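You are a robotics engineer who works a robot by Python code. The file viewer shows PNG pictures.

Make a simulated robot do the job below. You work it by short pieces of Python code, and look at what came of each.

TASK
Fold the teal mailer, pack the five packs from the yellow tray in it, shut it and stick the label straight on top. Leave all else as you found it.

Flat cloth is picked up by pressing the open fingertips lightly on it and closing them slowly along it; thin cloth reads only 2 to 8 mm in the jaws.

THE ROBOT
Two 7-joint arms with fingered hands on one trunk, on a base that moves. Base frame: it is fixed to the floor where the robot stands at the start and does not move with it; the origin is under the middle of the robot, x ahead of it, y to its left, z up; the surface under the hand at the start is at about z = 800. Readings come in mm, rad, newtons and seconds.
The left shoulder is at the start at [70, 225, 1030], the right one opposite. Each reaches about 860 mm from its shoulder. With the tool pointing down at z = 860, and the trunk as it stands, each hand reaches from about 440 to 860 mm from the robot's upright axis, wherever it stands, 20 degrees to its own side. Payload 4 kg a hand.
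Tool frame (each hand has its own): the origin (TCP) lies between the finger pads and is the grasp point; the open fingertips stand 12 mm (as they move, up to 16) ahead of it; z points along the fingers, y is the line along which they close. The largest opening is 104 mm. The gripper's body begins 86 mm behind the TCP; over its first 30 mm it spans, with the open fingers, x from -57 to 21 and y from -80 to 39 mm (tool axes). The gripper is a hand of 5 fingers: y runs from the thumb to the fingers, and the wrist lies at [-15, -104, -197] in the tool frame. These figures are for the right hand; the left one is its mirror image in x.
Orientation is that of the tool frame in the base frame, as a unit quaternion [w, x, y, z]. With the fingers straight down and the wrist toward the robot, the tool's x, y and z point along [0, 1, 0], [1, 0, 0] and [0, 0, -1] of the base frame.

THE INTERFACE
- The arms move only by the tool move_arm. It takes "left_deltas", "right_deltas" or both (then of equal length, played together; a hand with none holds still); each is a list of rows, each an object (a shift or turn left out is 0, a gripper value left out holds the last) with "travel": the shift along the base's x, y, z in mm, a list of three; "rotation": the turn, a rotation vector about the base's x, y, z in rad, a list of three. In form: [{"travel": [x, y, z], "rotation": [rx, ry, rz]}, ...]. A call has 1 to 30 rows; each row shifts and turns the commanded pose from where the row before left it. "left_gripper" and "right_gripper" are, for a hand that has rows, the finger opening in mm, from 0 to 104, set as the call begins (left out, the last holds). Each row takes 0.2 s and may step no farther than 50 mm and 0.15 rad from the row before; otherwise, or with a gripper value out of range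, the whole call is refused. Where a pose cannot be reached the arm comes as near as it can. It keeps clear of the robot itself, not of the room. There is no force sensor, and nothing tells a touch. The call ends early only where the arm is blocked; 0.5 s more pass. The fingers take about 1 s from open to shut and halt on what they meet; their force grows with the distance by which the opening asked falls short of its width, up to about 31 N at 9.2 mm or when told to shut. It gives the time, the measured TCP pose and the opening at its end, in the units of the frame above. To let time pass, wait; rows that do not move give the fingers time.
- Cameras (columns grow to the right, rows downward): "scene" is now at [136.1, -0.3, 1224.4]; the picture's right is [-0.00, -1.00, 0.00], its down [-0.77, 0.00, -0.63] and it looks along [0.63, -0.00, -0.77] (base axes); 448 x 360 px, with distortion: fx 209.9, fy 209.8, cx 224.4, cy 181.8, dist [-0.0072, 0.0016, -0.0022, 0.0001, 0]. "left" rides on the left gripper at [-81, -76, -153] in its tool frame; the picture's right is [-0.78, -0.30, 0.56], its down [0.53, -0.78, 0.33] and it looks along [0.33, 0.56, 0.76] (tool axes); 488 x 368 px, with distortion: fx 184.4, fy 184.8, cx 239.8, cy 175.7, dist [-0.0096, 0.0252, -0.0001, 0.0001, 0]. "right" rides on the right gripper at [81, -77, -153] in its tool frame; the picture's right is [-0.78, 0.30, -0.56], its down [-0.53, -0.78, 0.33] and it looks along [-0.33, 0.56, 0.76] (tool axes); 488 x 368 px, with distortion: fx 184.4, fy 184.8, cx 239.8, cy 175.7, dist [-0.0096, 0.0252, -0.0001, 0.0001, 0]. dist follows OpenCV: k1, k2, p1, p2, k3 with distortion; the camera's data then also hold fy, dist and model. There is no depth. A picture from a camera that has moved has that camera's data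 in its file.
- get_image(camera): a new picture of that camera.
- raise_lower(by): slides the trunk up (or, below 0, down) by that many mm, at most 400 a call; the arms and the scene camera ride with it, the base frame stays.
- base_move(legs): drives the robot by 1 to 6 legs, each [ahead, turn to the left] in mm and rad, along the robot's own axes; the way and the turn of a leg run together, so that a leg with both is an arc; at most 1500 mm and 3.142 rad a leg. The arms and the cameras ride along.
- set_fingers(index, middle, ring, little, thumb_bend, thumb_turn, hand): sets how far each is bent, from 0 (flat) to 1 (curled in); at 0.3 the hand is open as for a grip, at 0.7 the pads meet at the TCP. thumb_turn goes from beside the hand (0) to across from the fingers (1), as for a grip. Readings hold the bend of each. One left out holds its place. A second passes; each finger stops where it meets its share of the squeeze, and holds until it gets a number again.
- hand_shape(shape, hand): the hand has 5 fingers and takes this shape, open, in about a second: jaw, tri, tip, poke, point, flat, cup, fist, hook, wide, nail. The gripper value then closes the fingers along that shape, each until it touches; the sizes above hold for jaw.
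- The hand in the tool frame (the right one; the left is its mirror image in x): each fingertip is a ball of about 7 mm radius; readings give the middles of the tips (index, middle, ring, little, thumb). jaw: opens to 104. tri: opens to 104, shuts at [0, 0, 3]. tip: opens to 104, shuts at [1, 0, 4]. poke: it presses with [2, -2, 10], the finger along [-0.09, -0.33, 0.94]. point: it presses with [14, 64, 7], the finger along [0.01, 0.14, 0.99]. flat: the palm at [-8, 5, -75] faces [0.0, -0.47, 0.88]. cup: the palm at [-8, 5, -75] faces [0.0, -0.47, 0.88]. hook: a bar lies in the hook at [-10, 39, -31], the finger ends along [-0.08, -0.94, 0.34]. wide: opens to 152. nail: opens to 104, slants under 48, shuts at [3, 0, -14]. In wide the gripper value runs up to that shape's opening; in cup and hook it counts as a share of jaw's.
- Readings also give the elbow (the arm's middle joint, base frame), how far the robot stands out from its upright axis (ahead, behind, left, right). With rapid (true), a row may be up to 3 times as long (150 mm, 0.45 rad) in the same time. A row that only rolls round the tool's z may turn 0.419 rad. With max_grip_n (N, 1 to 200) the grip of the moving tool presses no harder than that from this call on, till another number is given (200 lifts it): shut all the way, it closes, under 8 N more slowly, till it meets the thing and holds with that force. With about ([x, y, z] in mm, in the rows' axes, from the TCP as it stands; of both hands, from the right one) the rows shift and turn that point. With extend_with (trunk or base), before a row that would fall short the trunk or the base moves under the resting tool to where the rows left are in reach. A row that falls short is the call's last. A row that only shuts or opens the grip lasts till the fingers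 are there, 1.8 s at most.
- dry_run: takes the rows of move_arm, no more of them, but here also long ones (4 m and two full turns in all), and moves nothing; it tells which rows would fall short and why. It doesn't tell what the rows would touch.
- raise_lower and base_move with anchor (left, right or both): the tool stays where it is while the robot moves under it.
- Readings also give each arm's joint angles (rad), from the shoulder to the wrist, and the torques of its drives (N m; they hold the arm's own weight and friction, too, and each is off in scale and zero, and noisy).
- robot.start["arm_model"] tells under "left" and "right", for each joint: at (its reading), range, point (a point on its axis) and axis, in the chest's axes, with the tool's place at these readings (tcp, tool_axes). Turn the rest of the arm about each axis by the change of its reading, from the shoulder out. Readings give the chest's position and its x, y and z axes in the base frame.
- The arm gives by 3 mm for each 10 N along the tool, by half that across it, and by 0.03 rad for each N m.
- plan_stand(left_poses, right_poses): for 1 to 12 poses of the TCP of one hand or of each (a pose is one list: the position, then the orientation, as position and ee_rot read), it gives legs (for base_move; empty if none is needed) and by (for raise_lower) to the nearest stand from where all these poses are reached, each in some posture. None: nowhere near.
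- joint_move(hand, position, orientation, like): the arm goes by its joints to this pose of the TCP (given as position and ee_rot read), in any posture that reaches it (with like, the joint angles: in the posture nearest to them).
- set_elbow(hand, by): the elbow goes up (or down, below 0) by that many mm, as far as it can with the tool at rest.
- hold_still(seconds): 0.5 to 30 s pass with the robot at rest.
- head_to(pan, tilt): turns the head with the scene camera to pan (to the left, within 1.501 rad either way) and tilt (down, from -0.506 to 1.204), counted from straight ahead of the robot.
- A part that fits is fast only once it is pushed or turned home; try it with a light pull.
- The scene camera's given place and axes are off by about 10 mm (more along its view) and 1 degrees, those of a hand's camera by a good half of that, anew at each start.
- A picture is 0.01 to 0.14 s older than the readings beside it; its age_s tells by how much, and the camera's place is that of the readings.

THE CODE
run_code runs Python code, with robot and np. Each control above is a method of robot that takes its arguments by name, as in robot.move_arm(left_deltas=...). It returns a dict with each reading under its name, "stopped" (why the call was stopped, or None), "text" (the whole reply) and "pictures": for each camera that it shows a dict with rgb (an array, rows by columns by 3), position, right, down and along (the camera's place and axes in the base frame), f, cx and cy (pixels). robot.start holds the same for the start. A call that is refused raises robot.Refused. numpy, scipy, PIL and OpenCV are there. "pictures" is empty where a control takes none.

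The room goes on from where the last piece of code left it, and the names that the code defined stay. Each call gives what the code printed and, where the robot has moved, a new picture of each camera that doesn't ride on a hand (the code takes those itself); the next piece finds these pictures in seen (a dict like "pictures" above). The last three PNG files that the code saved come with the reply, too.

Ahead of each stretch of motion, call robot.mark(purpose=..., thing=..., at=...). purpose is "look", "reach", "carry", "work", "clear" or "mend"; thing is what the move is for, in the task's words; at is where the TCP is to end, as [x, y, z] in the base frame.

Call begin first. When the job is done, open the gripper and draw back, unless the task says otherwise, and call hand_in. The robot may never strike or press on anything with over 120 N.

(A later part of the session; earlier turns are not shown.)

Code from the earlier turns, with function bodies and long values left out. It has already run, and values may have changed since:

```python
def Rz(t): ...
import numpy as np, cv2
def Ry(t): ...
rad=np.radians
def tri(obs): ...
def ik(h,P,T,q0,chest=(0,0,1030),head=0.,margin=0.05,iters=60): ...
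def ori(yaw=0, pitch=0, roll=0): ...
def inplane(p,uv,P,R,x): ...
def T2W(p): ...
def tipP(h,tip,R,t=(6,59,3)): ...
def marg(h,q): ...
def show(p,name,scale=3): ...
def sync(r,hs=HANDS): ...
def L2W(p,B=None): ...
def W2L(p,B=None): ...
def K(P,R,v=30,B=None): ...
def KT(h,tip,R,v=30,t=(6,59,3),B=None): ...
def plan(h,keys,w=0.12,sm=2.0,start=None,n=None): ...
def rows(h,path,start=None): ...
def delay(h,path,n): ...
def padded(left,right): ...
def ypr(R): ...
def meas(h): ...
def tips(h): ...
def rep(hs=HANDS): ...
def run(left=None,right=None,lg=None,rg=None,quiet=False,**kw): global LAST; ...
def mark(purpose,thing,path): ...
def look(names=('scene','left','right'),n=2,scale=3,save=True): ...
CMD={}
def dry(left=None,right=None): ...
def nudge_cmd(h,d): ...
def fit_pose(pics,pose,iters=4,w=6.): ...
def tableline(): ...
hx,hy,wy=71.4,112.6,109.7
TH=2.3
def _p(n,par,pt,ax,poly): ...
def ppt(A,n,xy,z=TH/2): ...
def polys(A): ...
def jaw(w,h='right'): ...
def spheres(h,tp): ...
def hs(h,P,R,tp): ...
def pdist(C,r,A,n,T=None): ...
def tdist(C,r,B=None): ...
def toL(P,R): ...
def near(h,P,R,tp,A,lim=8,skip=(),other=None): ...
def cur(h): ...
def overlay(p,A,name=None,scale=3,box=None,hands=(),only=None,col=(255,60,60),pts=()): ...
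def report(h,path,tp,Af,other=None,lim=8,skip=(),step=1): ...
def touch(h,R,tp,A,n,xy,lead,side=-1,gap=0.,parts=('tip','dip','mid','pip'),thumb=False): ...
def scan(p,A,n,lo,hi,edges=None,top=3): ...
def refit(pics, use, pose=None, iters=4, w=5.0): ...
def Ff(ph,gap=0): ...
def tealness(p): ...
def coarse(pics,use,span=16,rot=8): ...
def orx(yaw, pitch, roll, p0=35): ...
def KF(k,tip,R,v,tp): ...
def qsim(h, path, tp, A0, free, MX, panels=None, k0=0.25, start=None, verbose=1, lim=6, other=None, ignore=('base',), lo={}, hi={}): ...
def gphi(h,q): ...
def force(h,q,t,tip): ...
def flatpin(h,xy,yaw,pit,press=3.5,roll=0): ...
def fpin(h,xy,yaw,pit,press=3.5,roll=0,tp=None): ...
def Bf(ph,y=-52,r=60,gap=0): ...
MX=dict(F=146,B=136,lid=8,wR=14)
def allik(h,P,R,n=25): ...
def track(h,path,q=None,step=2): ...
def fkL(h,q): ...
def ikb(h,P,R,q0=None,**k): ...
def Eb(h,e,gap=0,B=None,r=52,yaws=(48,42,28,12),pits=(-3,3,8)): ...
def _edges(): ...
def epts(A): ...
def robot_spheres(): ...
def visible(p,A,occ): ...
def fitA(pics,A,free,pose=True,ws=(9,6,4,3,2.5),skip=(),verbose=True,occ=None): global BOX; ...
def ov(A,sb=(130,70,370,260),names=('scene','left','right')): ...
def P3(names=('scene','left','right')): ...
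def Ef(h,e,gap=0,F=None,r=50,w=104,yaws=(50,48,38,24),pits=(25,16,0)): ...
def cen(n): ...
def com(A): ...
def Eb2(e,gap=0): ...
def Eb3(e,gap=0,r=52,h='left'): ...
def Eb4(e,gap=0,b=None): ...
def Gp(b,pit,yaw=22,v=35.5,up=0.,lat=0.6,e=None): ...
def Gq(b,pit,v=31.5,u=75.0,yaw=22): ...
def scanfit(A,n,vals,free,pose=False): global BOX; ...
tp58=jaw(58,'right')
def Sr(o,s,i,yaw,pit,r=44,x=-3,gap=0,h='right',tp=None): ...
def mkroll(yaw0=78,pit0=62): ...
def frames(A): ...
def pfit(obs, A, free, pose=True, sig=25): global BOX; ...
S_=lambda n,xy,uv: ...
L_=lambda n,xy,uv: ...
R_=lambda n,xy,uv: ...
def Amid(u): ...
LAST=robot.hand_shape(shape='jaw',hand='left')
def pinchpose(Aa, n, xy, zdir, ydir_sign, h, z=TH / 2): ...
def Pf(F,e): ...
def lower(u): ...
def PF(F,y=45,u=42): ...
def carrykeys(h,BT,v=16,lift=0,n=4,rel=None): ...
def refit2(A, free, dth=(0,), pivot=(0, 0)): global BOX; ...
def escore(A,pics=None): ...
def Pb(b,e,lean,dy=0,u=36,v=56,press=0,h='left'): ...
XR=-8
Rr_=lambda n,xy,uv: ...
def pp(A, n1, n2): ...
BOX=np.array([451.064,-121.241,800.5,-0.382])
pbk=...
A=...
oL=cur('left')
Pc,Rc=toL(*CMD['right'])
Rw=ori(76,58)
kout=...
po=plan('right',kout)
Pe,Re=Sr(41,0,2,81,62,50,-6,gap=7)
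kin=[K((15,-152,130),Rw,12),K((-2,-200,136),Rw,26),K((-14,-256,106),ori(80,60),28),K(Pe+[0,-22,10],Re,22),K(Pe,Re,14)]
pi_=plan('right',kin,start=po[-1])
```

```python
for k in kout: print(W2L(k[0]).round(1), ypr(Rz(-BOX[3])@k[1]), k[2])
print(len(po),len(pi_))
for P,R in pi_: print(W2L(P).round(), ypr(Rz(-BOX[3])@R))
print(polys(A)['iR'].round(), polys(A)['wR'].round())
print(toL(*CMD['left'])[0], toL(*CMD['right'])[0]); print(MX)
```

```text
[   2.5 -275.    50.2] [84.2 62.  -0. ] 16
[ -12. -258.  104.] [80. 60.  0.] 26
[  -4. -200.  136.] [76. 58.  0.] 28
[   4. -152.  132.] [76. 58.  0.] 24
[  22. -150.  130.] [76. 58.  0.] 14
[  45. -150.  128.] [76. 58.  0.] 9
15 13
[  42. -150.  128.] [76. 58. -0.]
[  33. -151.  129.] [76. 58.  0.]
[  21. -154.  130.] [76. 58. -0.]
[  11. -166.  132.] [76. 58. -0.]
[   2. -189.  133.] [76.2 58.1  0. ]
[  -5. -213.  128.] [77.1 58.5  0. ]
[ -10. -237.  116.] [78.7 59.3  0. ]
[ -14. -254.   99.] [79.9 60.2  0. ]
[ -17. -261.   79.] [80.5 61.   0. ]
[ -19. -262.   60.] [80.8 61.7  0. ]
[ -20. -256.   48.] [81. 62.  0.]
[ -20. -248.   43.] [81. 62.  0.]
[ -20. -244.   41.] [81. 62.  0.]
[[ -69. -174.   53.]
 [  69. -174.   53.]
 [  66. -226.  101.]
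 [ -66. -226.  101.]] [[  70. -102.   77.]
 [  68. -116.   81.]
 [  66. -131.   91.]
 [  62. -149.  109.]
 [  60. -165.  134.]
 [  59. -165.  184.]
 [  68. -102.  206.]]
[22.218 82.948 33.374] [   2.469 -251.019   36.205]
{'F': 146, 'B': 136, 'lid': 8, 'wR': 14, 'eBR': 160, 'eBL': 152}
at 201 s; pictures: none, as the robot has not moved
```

```python
Rw=ori(76,58)
kout=[K((2.5,-277,52),ori(84,62),18),K((-12,-268,108),ori(80,60),28),K((-6,-222,148),ori(77,58),30),K((0,-172,144),Rw,28),K((10,-152,134),Rw,22),K((22,-150,130),Rw,14),K((45,-150,128),Rw,9)]
po=plan('right',kout,sm=1.6)
Pb_,Rb_=Sr(41,0,2,81,62,50,-6,gap=7)
kin=[K((15,-152,133),Rw,18),K((0,-174,145),Rw,26),K((-6,-224,148),ori(77,58),30),K((-14,-270,106),ori(80,60),30),K((-19,-268,56),Rb_,24),K(Pb_,Rb_,14)]
pi_=plan('right',kin,sm=1.6,start=po[-1])
res,mx=qsim('right',po+pi_,tp58,A,['lid','wR'],MX,panels=['lid','wR'],lo={'lid':-18,'wR':-18},other=cur('left'),lim=10)
dry(right=po+pi_)
```

```text
0 [   2. -256.   39.] {'lid': 0, 'wR': 8} []
1 [   2. -268.   48.] {'lid': 0, 'wR': 8} []
2 [  -1. -274.   66.] {'lid': 0, 'wR': 8} []
3 [  -7. -270.   91.] {'lid': 0, 'wR': 8} []
4 [ -10. -259.  114.] {'lid': 0, 'wR': 8} []
5 [  -8. -238.  134.] {'lid': 0, 'wR': 8} []
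6 [  -5. -213.  145.] {'lid': 0, 'wR': 8} ['iR~tip4 4']
7 [  -2. -187.  145.] {'lid': 0, 'wR': 8} ['iR~tip_ip 7']
8 [   4. -165.  140.] {'lid': 0, 'wR': 8} ['wR~tip3 4']
9 [  15. -153.  133.] {'lid': 0, 'wR': 3} ['wR~dip3 -0', 'iR~tmcp 10']
10 [  25. -150.  130.] {'lid': -5, 'wR': 1} ['wR~tip3 -0', 'iR~tmcp 9']
11 [  34. -150.  129.] {'lid': -9, 'wR': -2} ['wR~tip3 -0', 'iR~tmcp 9']
12 [  42. -150.  128.] {'lid': -12, 'wR': -4} ['wR~tip3 -0', 'iR~tmcp 8']
13 [  45. -150.  128.] {'lid': -13, 'wR': -5} ['wR~tip3 -0', 'iR~tmcp 8']
14 [  39. -150.  129.] {'lid': -13, 'wR': -5} ['wR~tip3 5', 'iR~tmcp 8']
15 [  25. -152.  131.] {'lid': -13, 'wR': -5} ['iR~tmcp 9']
16 [  10. -160.  137.] {'lid': -13, 'wR': -5} ['iR~tmcp 10']
17 [   1. -181.  144.] {'lid': -13, 'wR': -5} ['iR~tip_ip 10']
18 [  -4. -207.  147.] {'lid': -13, 'wR': -5} ['iR~tip4 5']
19 [  -7. -232.  139.] {'lid': -13, 'wR': -5} []
20 [ -11. -253.  122.] {'lid': -13, 'wR': -5} []
21 [ -14. -267.  102.] {'lid': -12, 'wR': -5} []
22 [ -17. -269.   80.] {'lid': -12, 'wR': -4} []
23 [ -19. -266.   60.] {'lid': -12, 'wR': -4} []
24 [ -19. -257.   49.] {'lid': -12, 'wR': -4} []
25 [ -20. -248.   43.] {'lid': -12, 'wR': -4} ['iR~dip1 6']
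26 [ -20. -244.   41.] {'lid': -12, 'wR': -4} ['iR~dip1 5']
dry 27 rows: every row is in reach
at 201 s; pictures: scene
```

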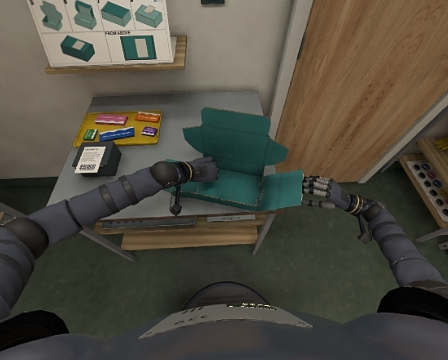

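```python
Pl_,Rl_=CMD['left']
pl=plan('left',[(Pl_+[0,0,-2.5],Rl_,1.0)],sm=1.5)
mark('mend','teal mailer: push the lid and its wing back, clear of the right side flap',po)
run(pl,po+pi_)
look(n=2)
A.update(lid=-7,wR=-4)
A=fitA(P3(),A,['lid','wR','B','oR','F','iR']); print(escore(A)); ov(A)
```

```text
t 206.5 stopped: None
  left at [20.6 79.6 33.8] ypr [-72.8   0.2  38.3] err [-1.6 -3.4  2.9] rot [-0.001 -0.006 -0.004] w 0.2
    q [0.712, 0.585, -1.246, 1.651, 0.677, -0.55, -0.681] tq [13.18, 3.4, 4.79, 3.41, 0.07, 0.03, 0.09] elbow [-357.  335.  255.]
  right at [ -19.7 -244.    41.4] ypr [81.1 61.8  0.1] err [0.4 0.1 0.2] rot [-0.003  0.001  0.002] w 57.2
    q [-0.075, 0.562, -0.026, 1.171, 2.431, -1.421, -2.03] tq [6.08, 8.54, 1.85, 5.54, 0.94, -0.6, -0.1] elbow [-317. -477.  186.]
shift [11.4 -5.   5.5] {'lid': '-1.8(0.6)', 'wR': '5.0(0.7)', 'B': '92.2(0.5)', 'oR': '31.9(0.5)', 'F': '74.7(0.3)', 'iR': '-4.6(1.4)'} n [351, 231, 211] rms 0.44
0.9368562588514121
at 206 s; pictures: scene, scene.png, left.png, right.png
```

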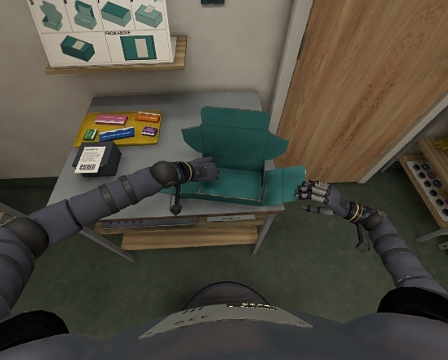

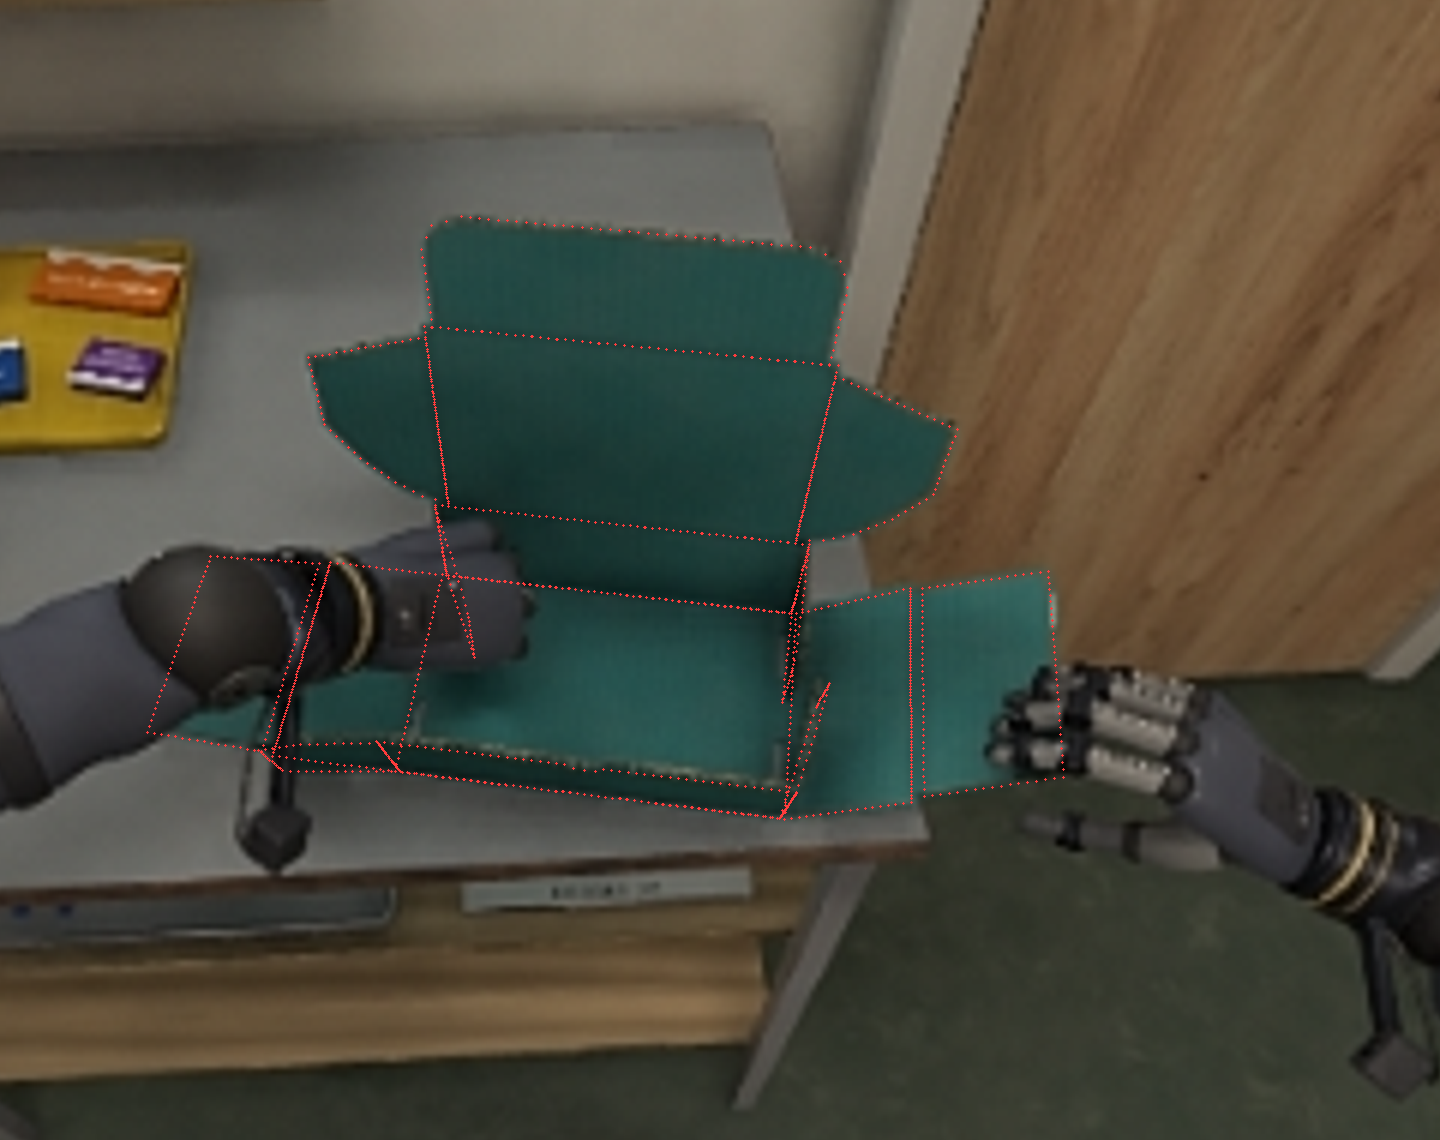

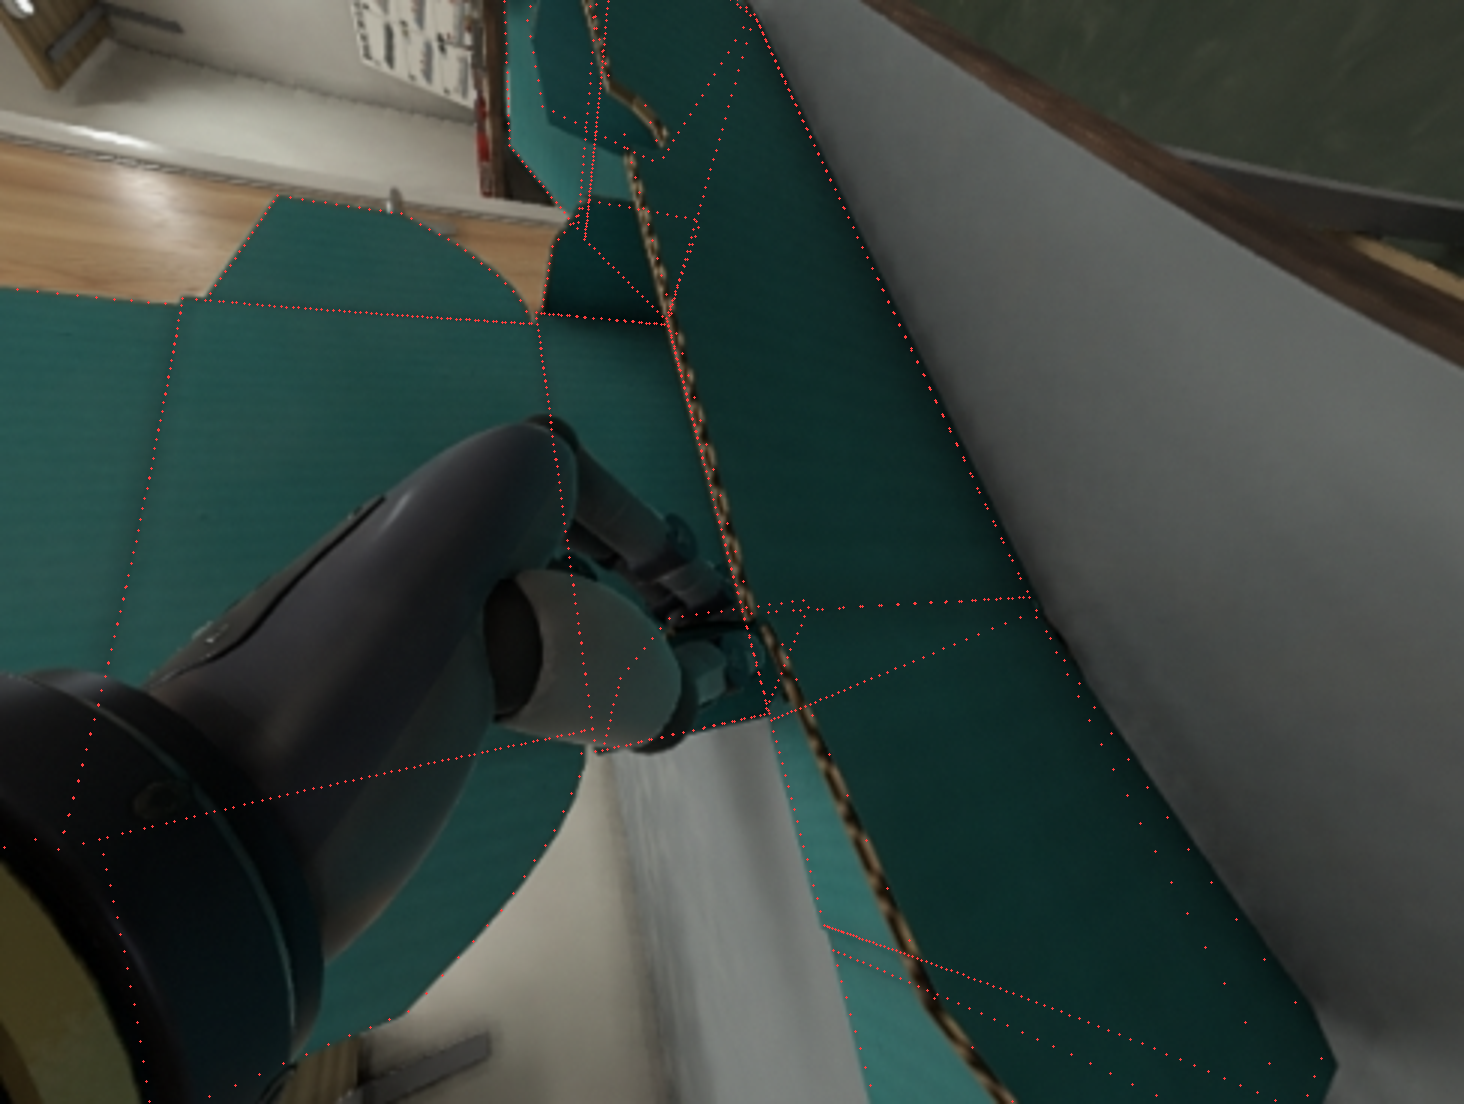

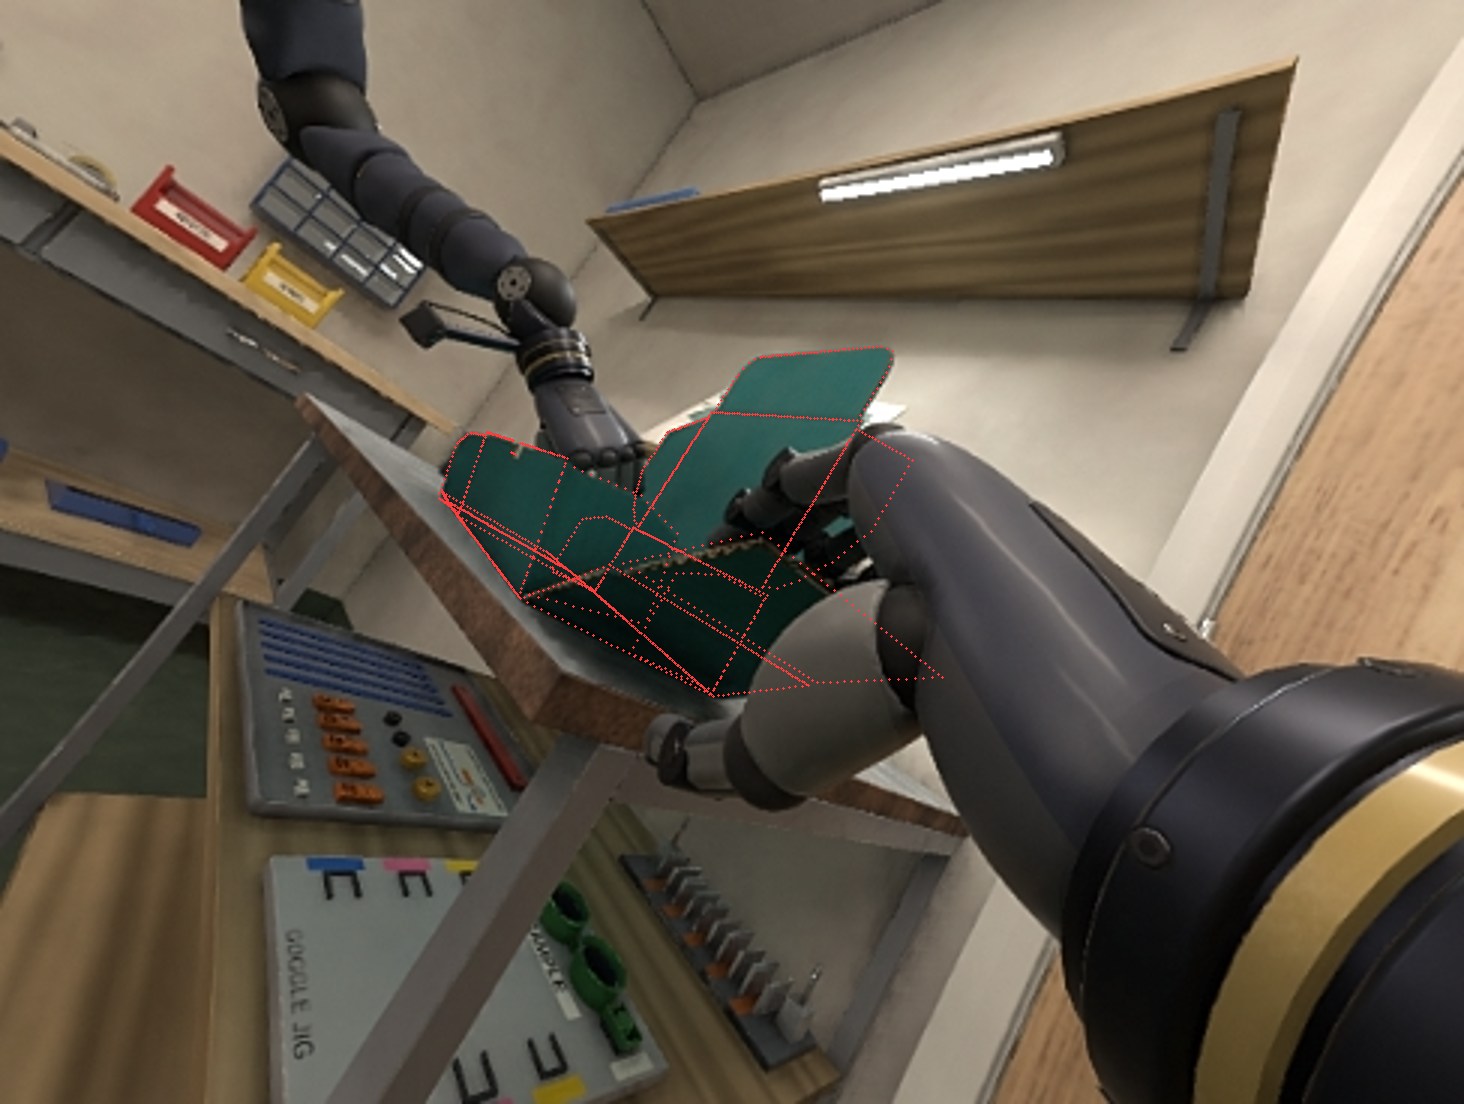

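```python
A=fitA(P3(),A,['lid','wR','B','oR','F','iR','eFR','eBR','eFL','eBL','sR','wL','tuck']); print(escore(A),BOX)
Pl,Rl=toL(*meas('left')); print(Pl.round(1),ypr(Rl)); tpl=LAST['left_fingertips']; print(tpl, tips('left').round())
for dl in (0,10,20,25,30,35,40):
    R=Ry(rad(dl))@Rl
    print(dl,ypr(R),near('left',Pl,R,tpl,A,25,skip=('base','eBL')))
keys=[(45,2,0),(52,6,2),(57,7,3),(62,9,4),(68,11,6),(74,14,8),(79,19,12),(84,24,17),(90,33,27),(90,47,43),(90,57,53)]
for lid,w in ((-2,5),(-8,5),(-8,0),(-14,5)):
    print(lid,w,[ (min(pp(dict(A,lid=lid,wR=w,oR=o,sR=s,iR=i),'iR','wR')[0],pp(dict(A,lid=lid,wR=w,oR=o,sR=s,iR=i),'wR','iR')[0])) for o,s,i in keys])
```

```text
shift [-0.3  0.3  0.1] {'lid': '-2.1(0.8)', 'wR': '4.8(0.7)', 'B': '92.5(0.5)', 'oR': '32.0(0.6)', 'F': '76.8(0.2)', 'iR': '6.1(8.2)', 'eFR': '77.3(0.9)', 'eBR': '91.9(0.8)', 'eFL': '-8.4(0.4)', 'eBL': '111.7(0.8)', 'sR': '-9.9(7.9)', 'wL': '-1.6(0.9)', 'tuck': '-0.5(0.8)'} n [358, 240, 210] rms 0.42
0.9460451540621708 [ 453.81  -120.159  800.5     -0.358]
[17.7 82.9 33.8] [-78.4   0.2  38.3]
[[-5.6, 3.0, 4.1], [10.0, 1.8, 1.3], [27.6, -0.8, -1.7], [43.5, 2.9, -12.4], [0.1, -8.9, 1.3]] [[16. 80. 27.]
 [27. 83. 39.]
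 [38. 88. 52.]
 [44. 85. 70.]
 [17. 92. 33.]]
0 [-78.4   0.2  38.3] ['B~tip3 16', 'lid~tip3 16', 'wL~tip3 22', 'TABLE~tip0 20']
10 [-79.7  -2.1  28.5] ['B~tip3 10', 'lid~dip3 11', 'wL~tip3 19', 'TABLE~tip0 20']
20 [-80.4  -4.   18.6] ['B~dip3 5', 'lid~dip3 6', 'wL~tip3 19', 'TABLE~tip0 21']
25 [-80.7  -4.8  13.7] ['B~dip3 2', 'lid~pip3 2', 'wL~tip3 21', 'TABLE~tip0 21']
30 [-80.8  -5.7   8.8] ['B~pip3 -1', 'lid~pip3 -2', 'wL~palm 15', 'TABLE~tip0 22']
35 [-80.9  -6.4   3.8] ['B~pip3 -6', 'lid~palm -7', 'wL~palm 8', 'TABLE~tip0 22']
40 [-80.9  -7.2  -1.1] ['B~pip3 -9', 'lid~palm -14', 'tuck~cuff 25', 'wL~palm 0', 'TABLE~tip0 22']
-2 5 [47.0, 28.8, 14.4, -1.4, -1.3, -1.7, -2.1, -2.1, -1.0, -1.2, -1.9]
-8 5 [47.1, 28.9, 14.4, -0.1, -1.9, -2.2, -2.2, -2.2, -1.8, -1.7, -1.9]
-8 0 [46.8, 29.3, 15.5, 4.8, 0.7, -0.6, -1.5, -2.3, -2.2, -1.9, -1.9]
-14 5 [47.1, 29.7, 16.0, 5.2, 0.2, -1.1, -1.7, -2.0, -2.0, -2.2, -1.9]
at 206 s; pictures: none, as the robot has not moved
```

```python
A.update(sR=0,iR=-4.6)
print(tips('right').round(), polys(A)['iR'].round())
Pr,Rr=toL(*CMD['right']); print(Pr.round(1),ypr(Rr))
Pb_,Rb_=Sr(31,0,-4,80,63,50,-8,gap=6); print(Pb_.round(1))
k1=[K(Pr+[3,-22,18],Rr,16),K(Pr+[6,-52,20],Rr,18),K((Pb_[0],-296,Pb_[2]+6),Rb_,20),K(Pb_+[0,-16,-2],Rb_,18),K(Pb_,Rb_,14)]
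XR=-8
A2=dict(A,B=86.5)
ph1=[(40,1,0,82,62,46),(52,6,2,84,62,44),(62,9,4,87,62,43),(74,14,8,90,60,44)]
k2=[K(*Sr(*q,XR),12) for q in ph1]
p1=plan('right',k1,sm=1.6); p2=plan('right',k2,sm=1.6,start=p1[-1])
for P,R in p1:
    Pl,Rl=toL(P,R); print(Pl.round(),near('right',Pl,Rl,tp58,A,12),near('right',Pl,Rl,tp58,dict(A,oR=38,iR=0),6))
res,mx=qsim('right',p2,tp58,A2,['oR','sR','iR'],dict(MX,oR=81,sR=15,iR=10),start=p1[-1],lim=8,other=cur('left'),lo={'sR':-8,'iR':-8})
for a in res: print(pp(a,'iR','wR')[0],pp(a,'wR','iR')[0],end=' | ')
dry(right=p1+p2)
```

```text
[[ -54. -214.   71.]
 [ -38. -218.   71.]
 [ -23. -225.   73.]
 [ -11. -238.   81.]
 [ -58. -249.    7.]] [[ -69. -181.   44.]
 [  69. -181.   44.]
 [  66. -244.   76.]
 [ -66. -244.   76.]]
[ -54.3 -235.3   41.2] [75.4 62.   0. ]
[ -22.3 -256.7    9.7]
[ -54. -239.   44.] ['iR~tip2 -1'] ['iR~dip0 -8']
[ -52. -249.   52.] ['iR~tip2 1'] ['iR~dip0 -6']
[ -51. -262.   59.] ['iR~tip1 4'] ['iR~tip0 3']
[ -49. -278.   60.] ['iR~tip0 11'] []
[ -44. -288.   53.] [] []
[ -35. -292.   39.] [] []
[ -27. -294.   23.] [] []
[ -23. -287.   13.] [] []
[ -22. -273.    9.] [] []
[ -22. -261.    9.] ['iR~mid1 11'] []
[ -22. -257.   10.] ['iR~mid1 8'] []
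0 [ -22. -255.   13.] {'oR': 32, 'sR': 0, 'iR': -5} ['iR~mid1 4']
1 [ -22. -250.   22.] {'oR': 34, 'sR': 0, 'iR': -4} ['iR~mid1 -0']
2 [ -22. -244.   32.] {'oR': 38, 'sR': 1, 'iR': -3} ['iR~mid1 -0']
3 [ -22. -237.   42.] {'oR': 41, 'sR': 2, 'iR': -1} ['iR~mid1 -0']
4 [ -22. -229.   50.] {'oR': 45, 'sR': 3, 'iR': -1} ['iR~dip1 -0']
5 [ -21. -221.   59.] {'oR': 48, 'sR': 5, 'iR': 1} ['iR~dip1 -0']
6 [ -21. -212.   67.] {'oR': 52, 'sR': 6, 'iR': 2} ['iR~dip1 -0']
7 [ -21. -203.   73.] {'oR': 55, 'sR': 8, 'iR': 4} ['iR~dip1 -0']
8 [ -20. -193.   79.] {'oR': 60, 'sR': 8, 'iR': 4} ['iR~tip0 -0']
9 [ -20. -182.   84.] {'oR': 65, 'sR': 9, 'iR': 4} ['iR~tip1 -0']
10 [ -19. -171.   89.] {'oR': 70, 'sR': 11, 'iR': 5} ['iR~tip1 -0']
11 [ -19. -162.   93.] {'oR': 73, 'sR': 13, 'iR': 7} ['iR~tip1 -0']
12 [ -19. -158.   94.] {'oR': 74, 'sR': 14, 'iR': 8} ['iR~tip1 -0']
66.7 66.3 | 63.6 63.2 | 58.8 58.4 | 54.4 54.2 | 47.6 47.6 | 39.7 39.9 | 30.7 30.7 | 19.6 19.7 | 9.5 9.6 | 5.8 5.7 | 4.6 4.9 | 4.3 4.1 | 4.4 4.5 | dry 24 rows: every row is in reach
at 206 s; pictures: scene
```

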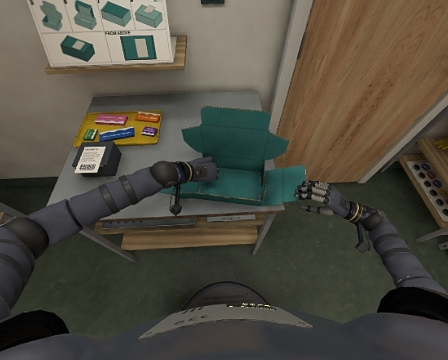

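```python
Pm,Rm=toL(*meas('left')); Pc,Rc=toL(*CMD['left']); H_=np.array([hx,0,TH/2])
def Bl(db,press=0.5,P0=Pm,R0=Rc):
    Q=Ry(rad(db)); return H_+Q@(P0-H_)+[0,0,-press],Q@R0
pl=plan('left',[K(*Bl(0,0.8),2),K(*Bl(6.5,0.6),2.0)],sm=1.6)
pl=delay('left',pl,3)
print([toL(*p)[0].round(1) for p in pl])
mark('reach','teal mailer: right side flap, from below',p1)
run(pl,p1)
look(n=2)
A.update(B=86.5,oR=34,iR=-2)
A=fitA(P3(),A,['lid','wR','B','oR','F','iR','eFR','eBR']); print(escore(A)); ov(A)
```

```text
[array([19.6, 86.1, 30.9]), array([19.6, 86.1, 30.9]), array([19.6, 86.1, 30.9]), array([19.3, 85.7, 31.2]), array([18.6, 84.5, 31.9]), array([18.1, 83.3, 32.9]), array([18.5, 82.9, 34.2]), array([19.5, 82.9, 35.8]), array([20.5, 82.9, 37.3]), array([21.4, 82.9, 38.6]), array([21.7, 82.9, 39.1])]
t 209.0 stopped: None
  left at [20.3 82.5 39.4] ypr [-79.1  -1.4  31.7] err [-1.4 -0.4  0.3] rot [-0.002 -0.001  0.001] w 0.2
    q [0.801, 0.562, -1.283, 1.614, 0.862, -0.639, -0.723] tq [17.74, 2.13, 7.04, 5.25, -0.09, 0.79, 0.03] elbow [-313.  374.  269.]
  right at [ -21.2 -258.    10.2] ypr [79.8 63.   0.2] err [ 1.2 -1.3  0.5] rot [ 0.     0.004 -0.004] w 57.2
    q [0.229, 0.531, -0.112, 0.675, 2.36, -1.696, -2.138] tq [9.5, 8.81, 1.52, 4.43, 1.06, -0.71, -0.04] elbow [-291. -413.  189.]
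shift [ 0.1 -1.3  0.6] {'lid': '-0.5(0.6)', 'wR': '5.4(0.6)', 'B': '87.2(0.5)', 'oR': '30.6(0.5)', 'F': '77.5(0.2)', 'iR': '-1.5(1.3)', 'eFR': '78.7(1.0)', 'eBR': '87.1(0.8)'} n [367, 263, 237] rms 0.43
0.9328843520031979
at 209 s; pictures: scene, scene.png, left.png, right.png
```

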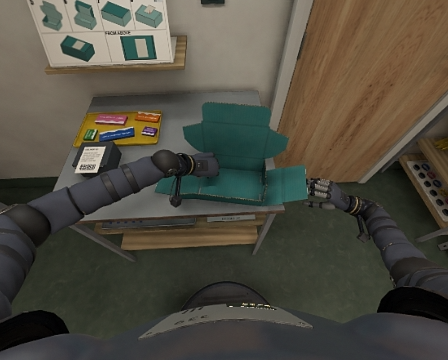

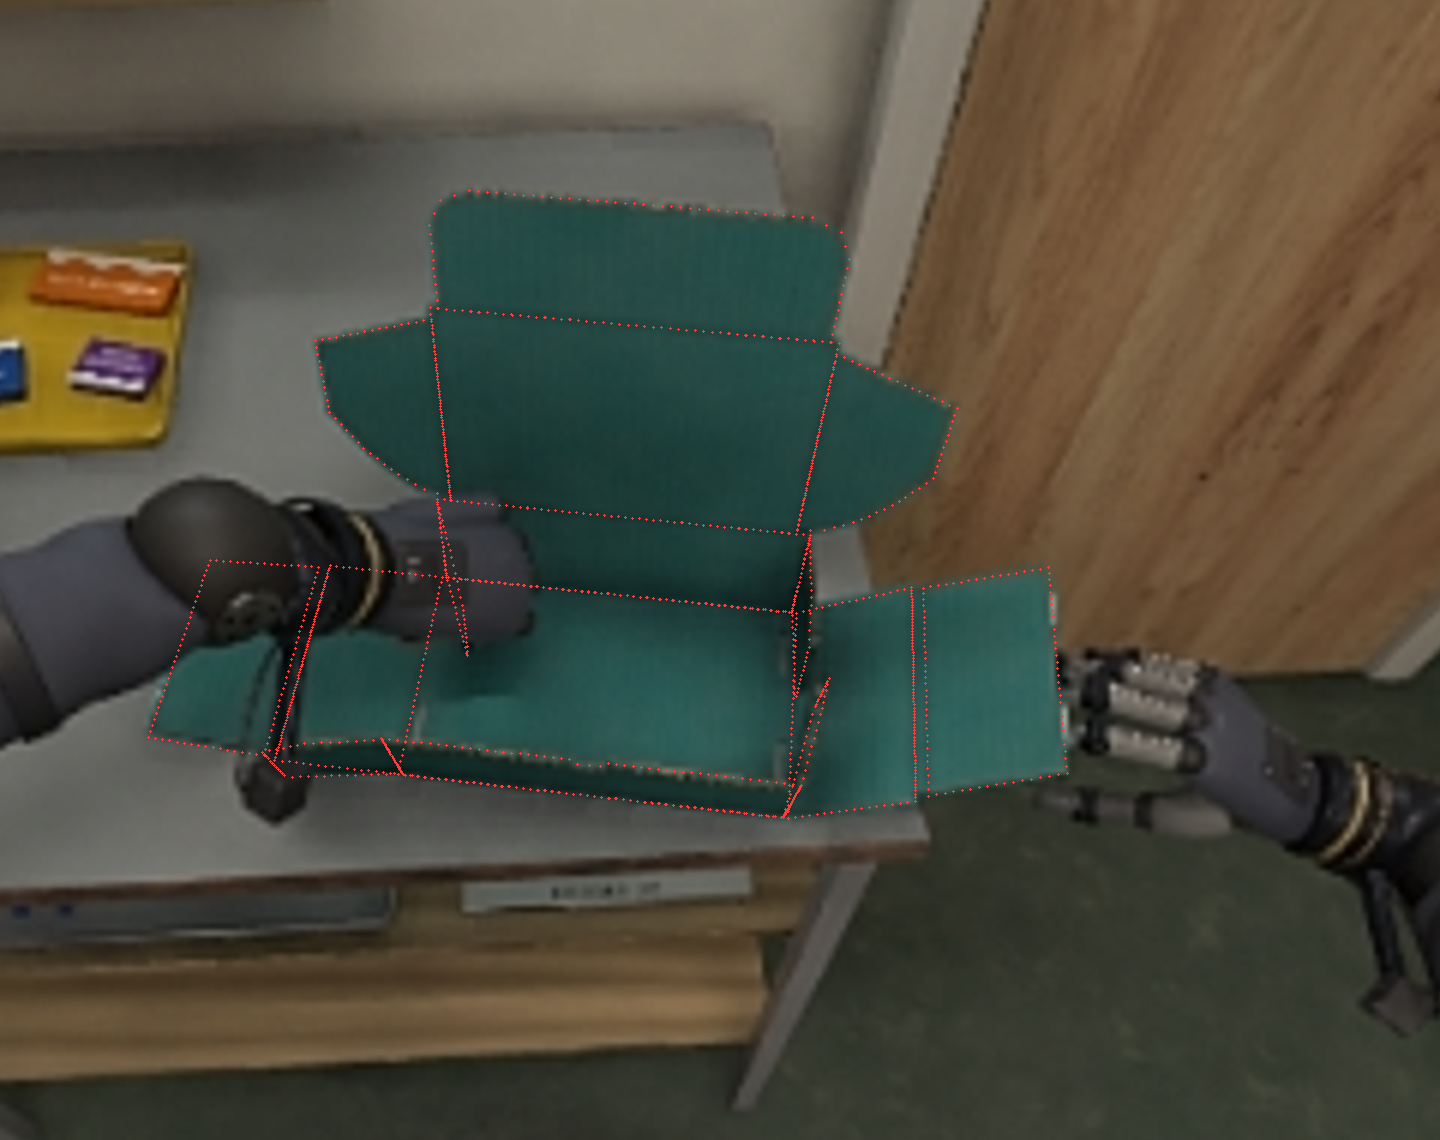

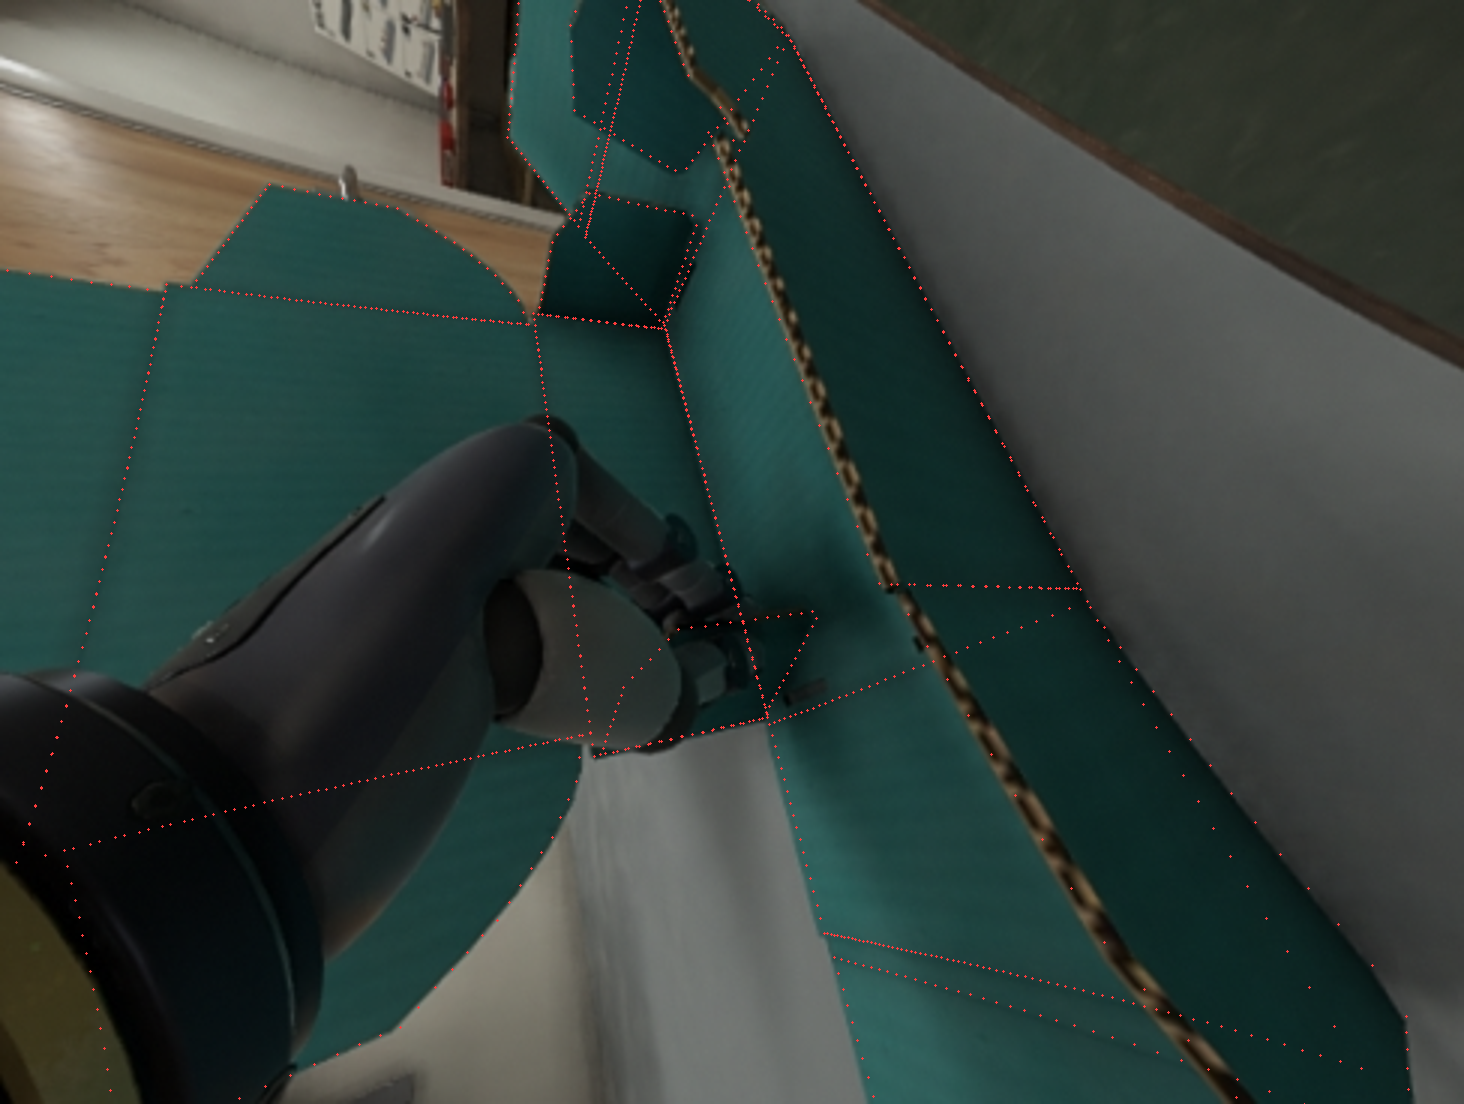

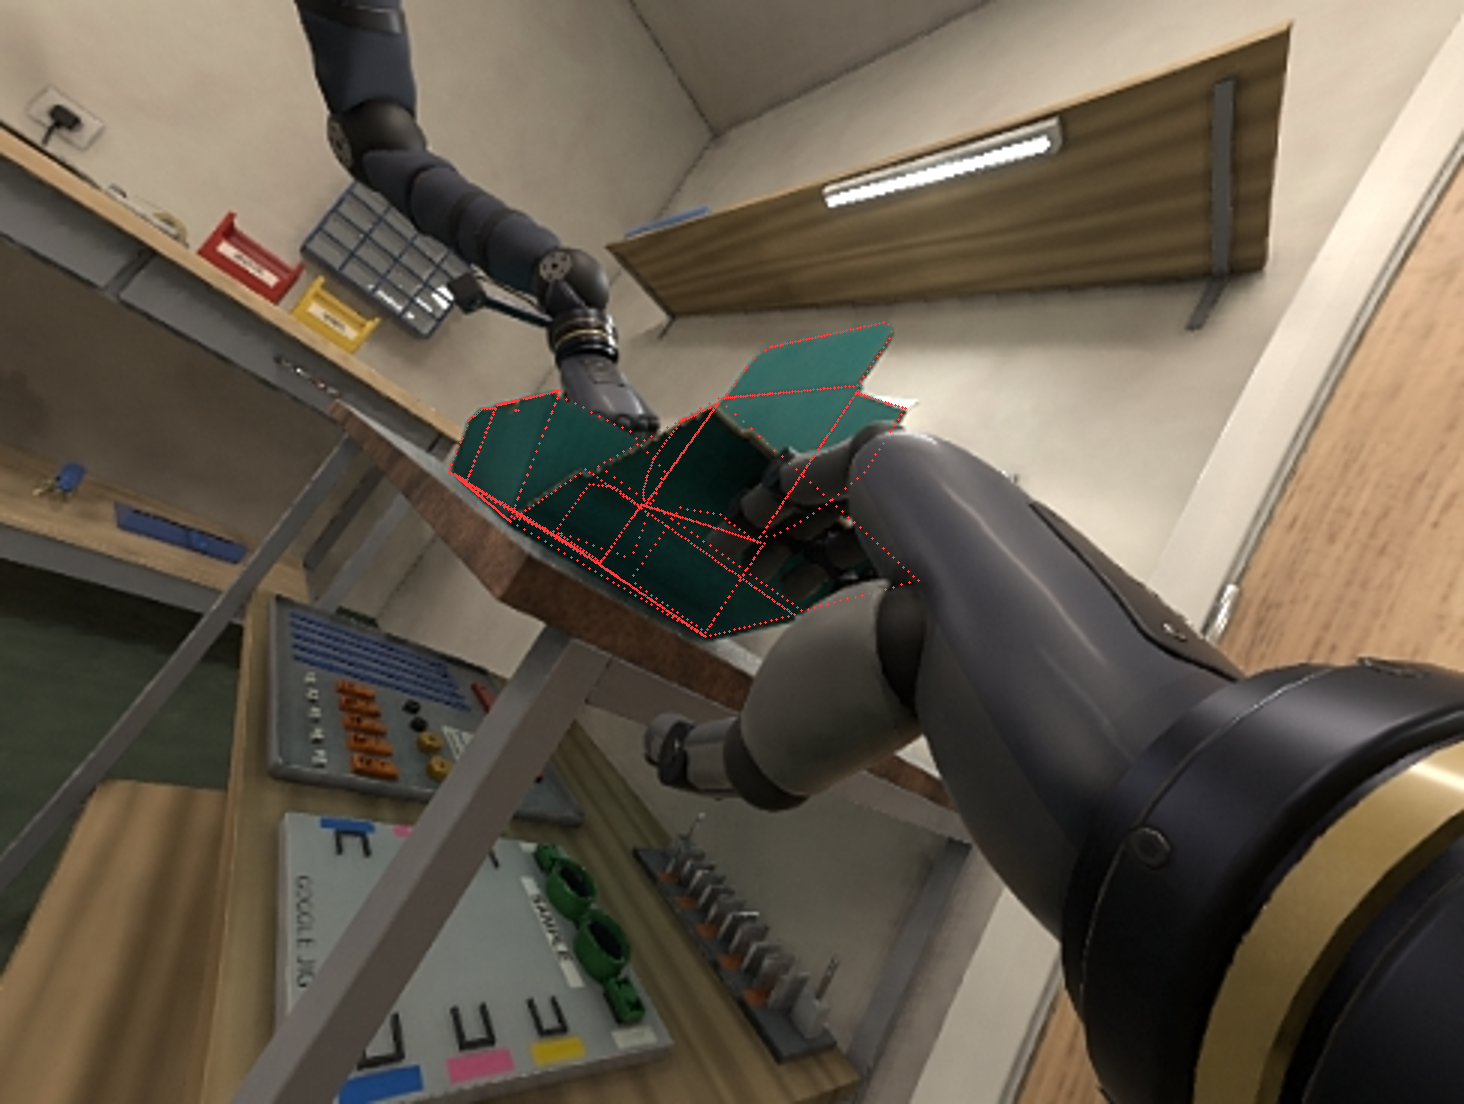

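```python
Pm,Rm=toL(*meas('left')); Pc,Rc=toL(*CMD['left'])
pl=plan('left',[K(*Bl(3.0,0.3,Pm+[0.7,0,0],Rc),1.2)],sm=1.6)
k2=[K(*Sr(*q,XR),12) for q in ph1]
p2=plan('right',k2,sm=1.6)
A2=dict(A,B=84.3)
res,mx=qsim('right',p2,tp58,A2,['oR','sR','iR'],dict(MX,oR=81,sR=15,iR=10),lim=8,other=cur('left'),lo={'sR':-8,'iR':-8},verbose=0)
cl=[min(pp(a,'iR','wR')[0],pp(a,'wR','iR')[0]) for a in res]; print(cl)
if min(cl)>4 and dry(pl,p2):
    mark('work','teal mailer: raise the right side wall',p2)
    run(pl,p2)
    look(n=2)
    A.update(B=84.5,oR=73,sR=13,iR=7,eFR=82)
    A=fitA(P3(),A,['lid','wR','B','oR','sR','F','iR','eFR','eBR','rx']); print(escore(A)); ov(A)
```

```text
[68.4, 64.8, 59.1, 54.3, 47.7, 40.0, 31.3, 20.8, 11.9, 8.4, 7.3, 6.8, 6.9]
dry 13 rows: every row is in reach
t 212.0 stopped: None
  left at [23.5 82.1 42.1] ypr [-80.   -2.1  29. ] err [-0.3 -1.5  0.5] rot [ 0.    -0.006  0.002] w 0.2
    q [0.836, 0.55, -1.29, 1.593, 0.932, -0.682, -0.74] tq [16.8, 1.51, 6.78, 4.91, 0.01, 0.68, -0.01] elbow [-299.  373.  273.]
  right at [ -18.2 -158.    95.1] ypr [90.1 60.  -0.1] err [0.8 0.3 1.1] rot [-0.001 -0.002  0.001] w 57.4
    q [0.204, 0.55, -0.206, 1.185, 2.313, -1.456, -1.822] tq [11.53, 6.45, 2.47, 5.63, 1.11, -0.31, -0.02] elbow [-302. -415.  192.]
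shift [-1.1 -1.4 -0.9] {'lid': '0.4(0.8)', 'wR': '5.0(0.8)', 'B': '83.4(0.6)', 'oR': '82.1(0.7)', 'sR': '-1.1(8.4)', 'F': '76.8(0.2)', 'iR': '3.8(8.2)', 'eFR': '62.5(0.7)', 'eBR': '90.7(0.7)', 'rx': '-1.3(0.1)'} n [358, 249, 141] rms 0.53
0.8329461760574565
at 212 s; pictures: scene, scene.png, left.png, right.png
```

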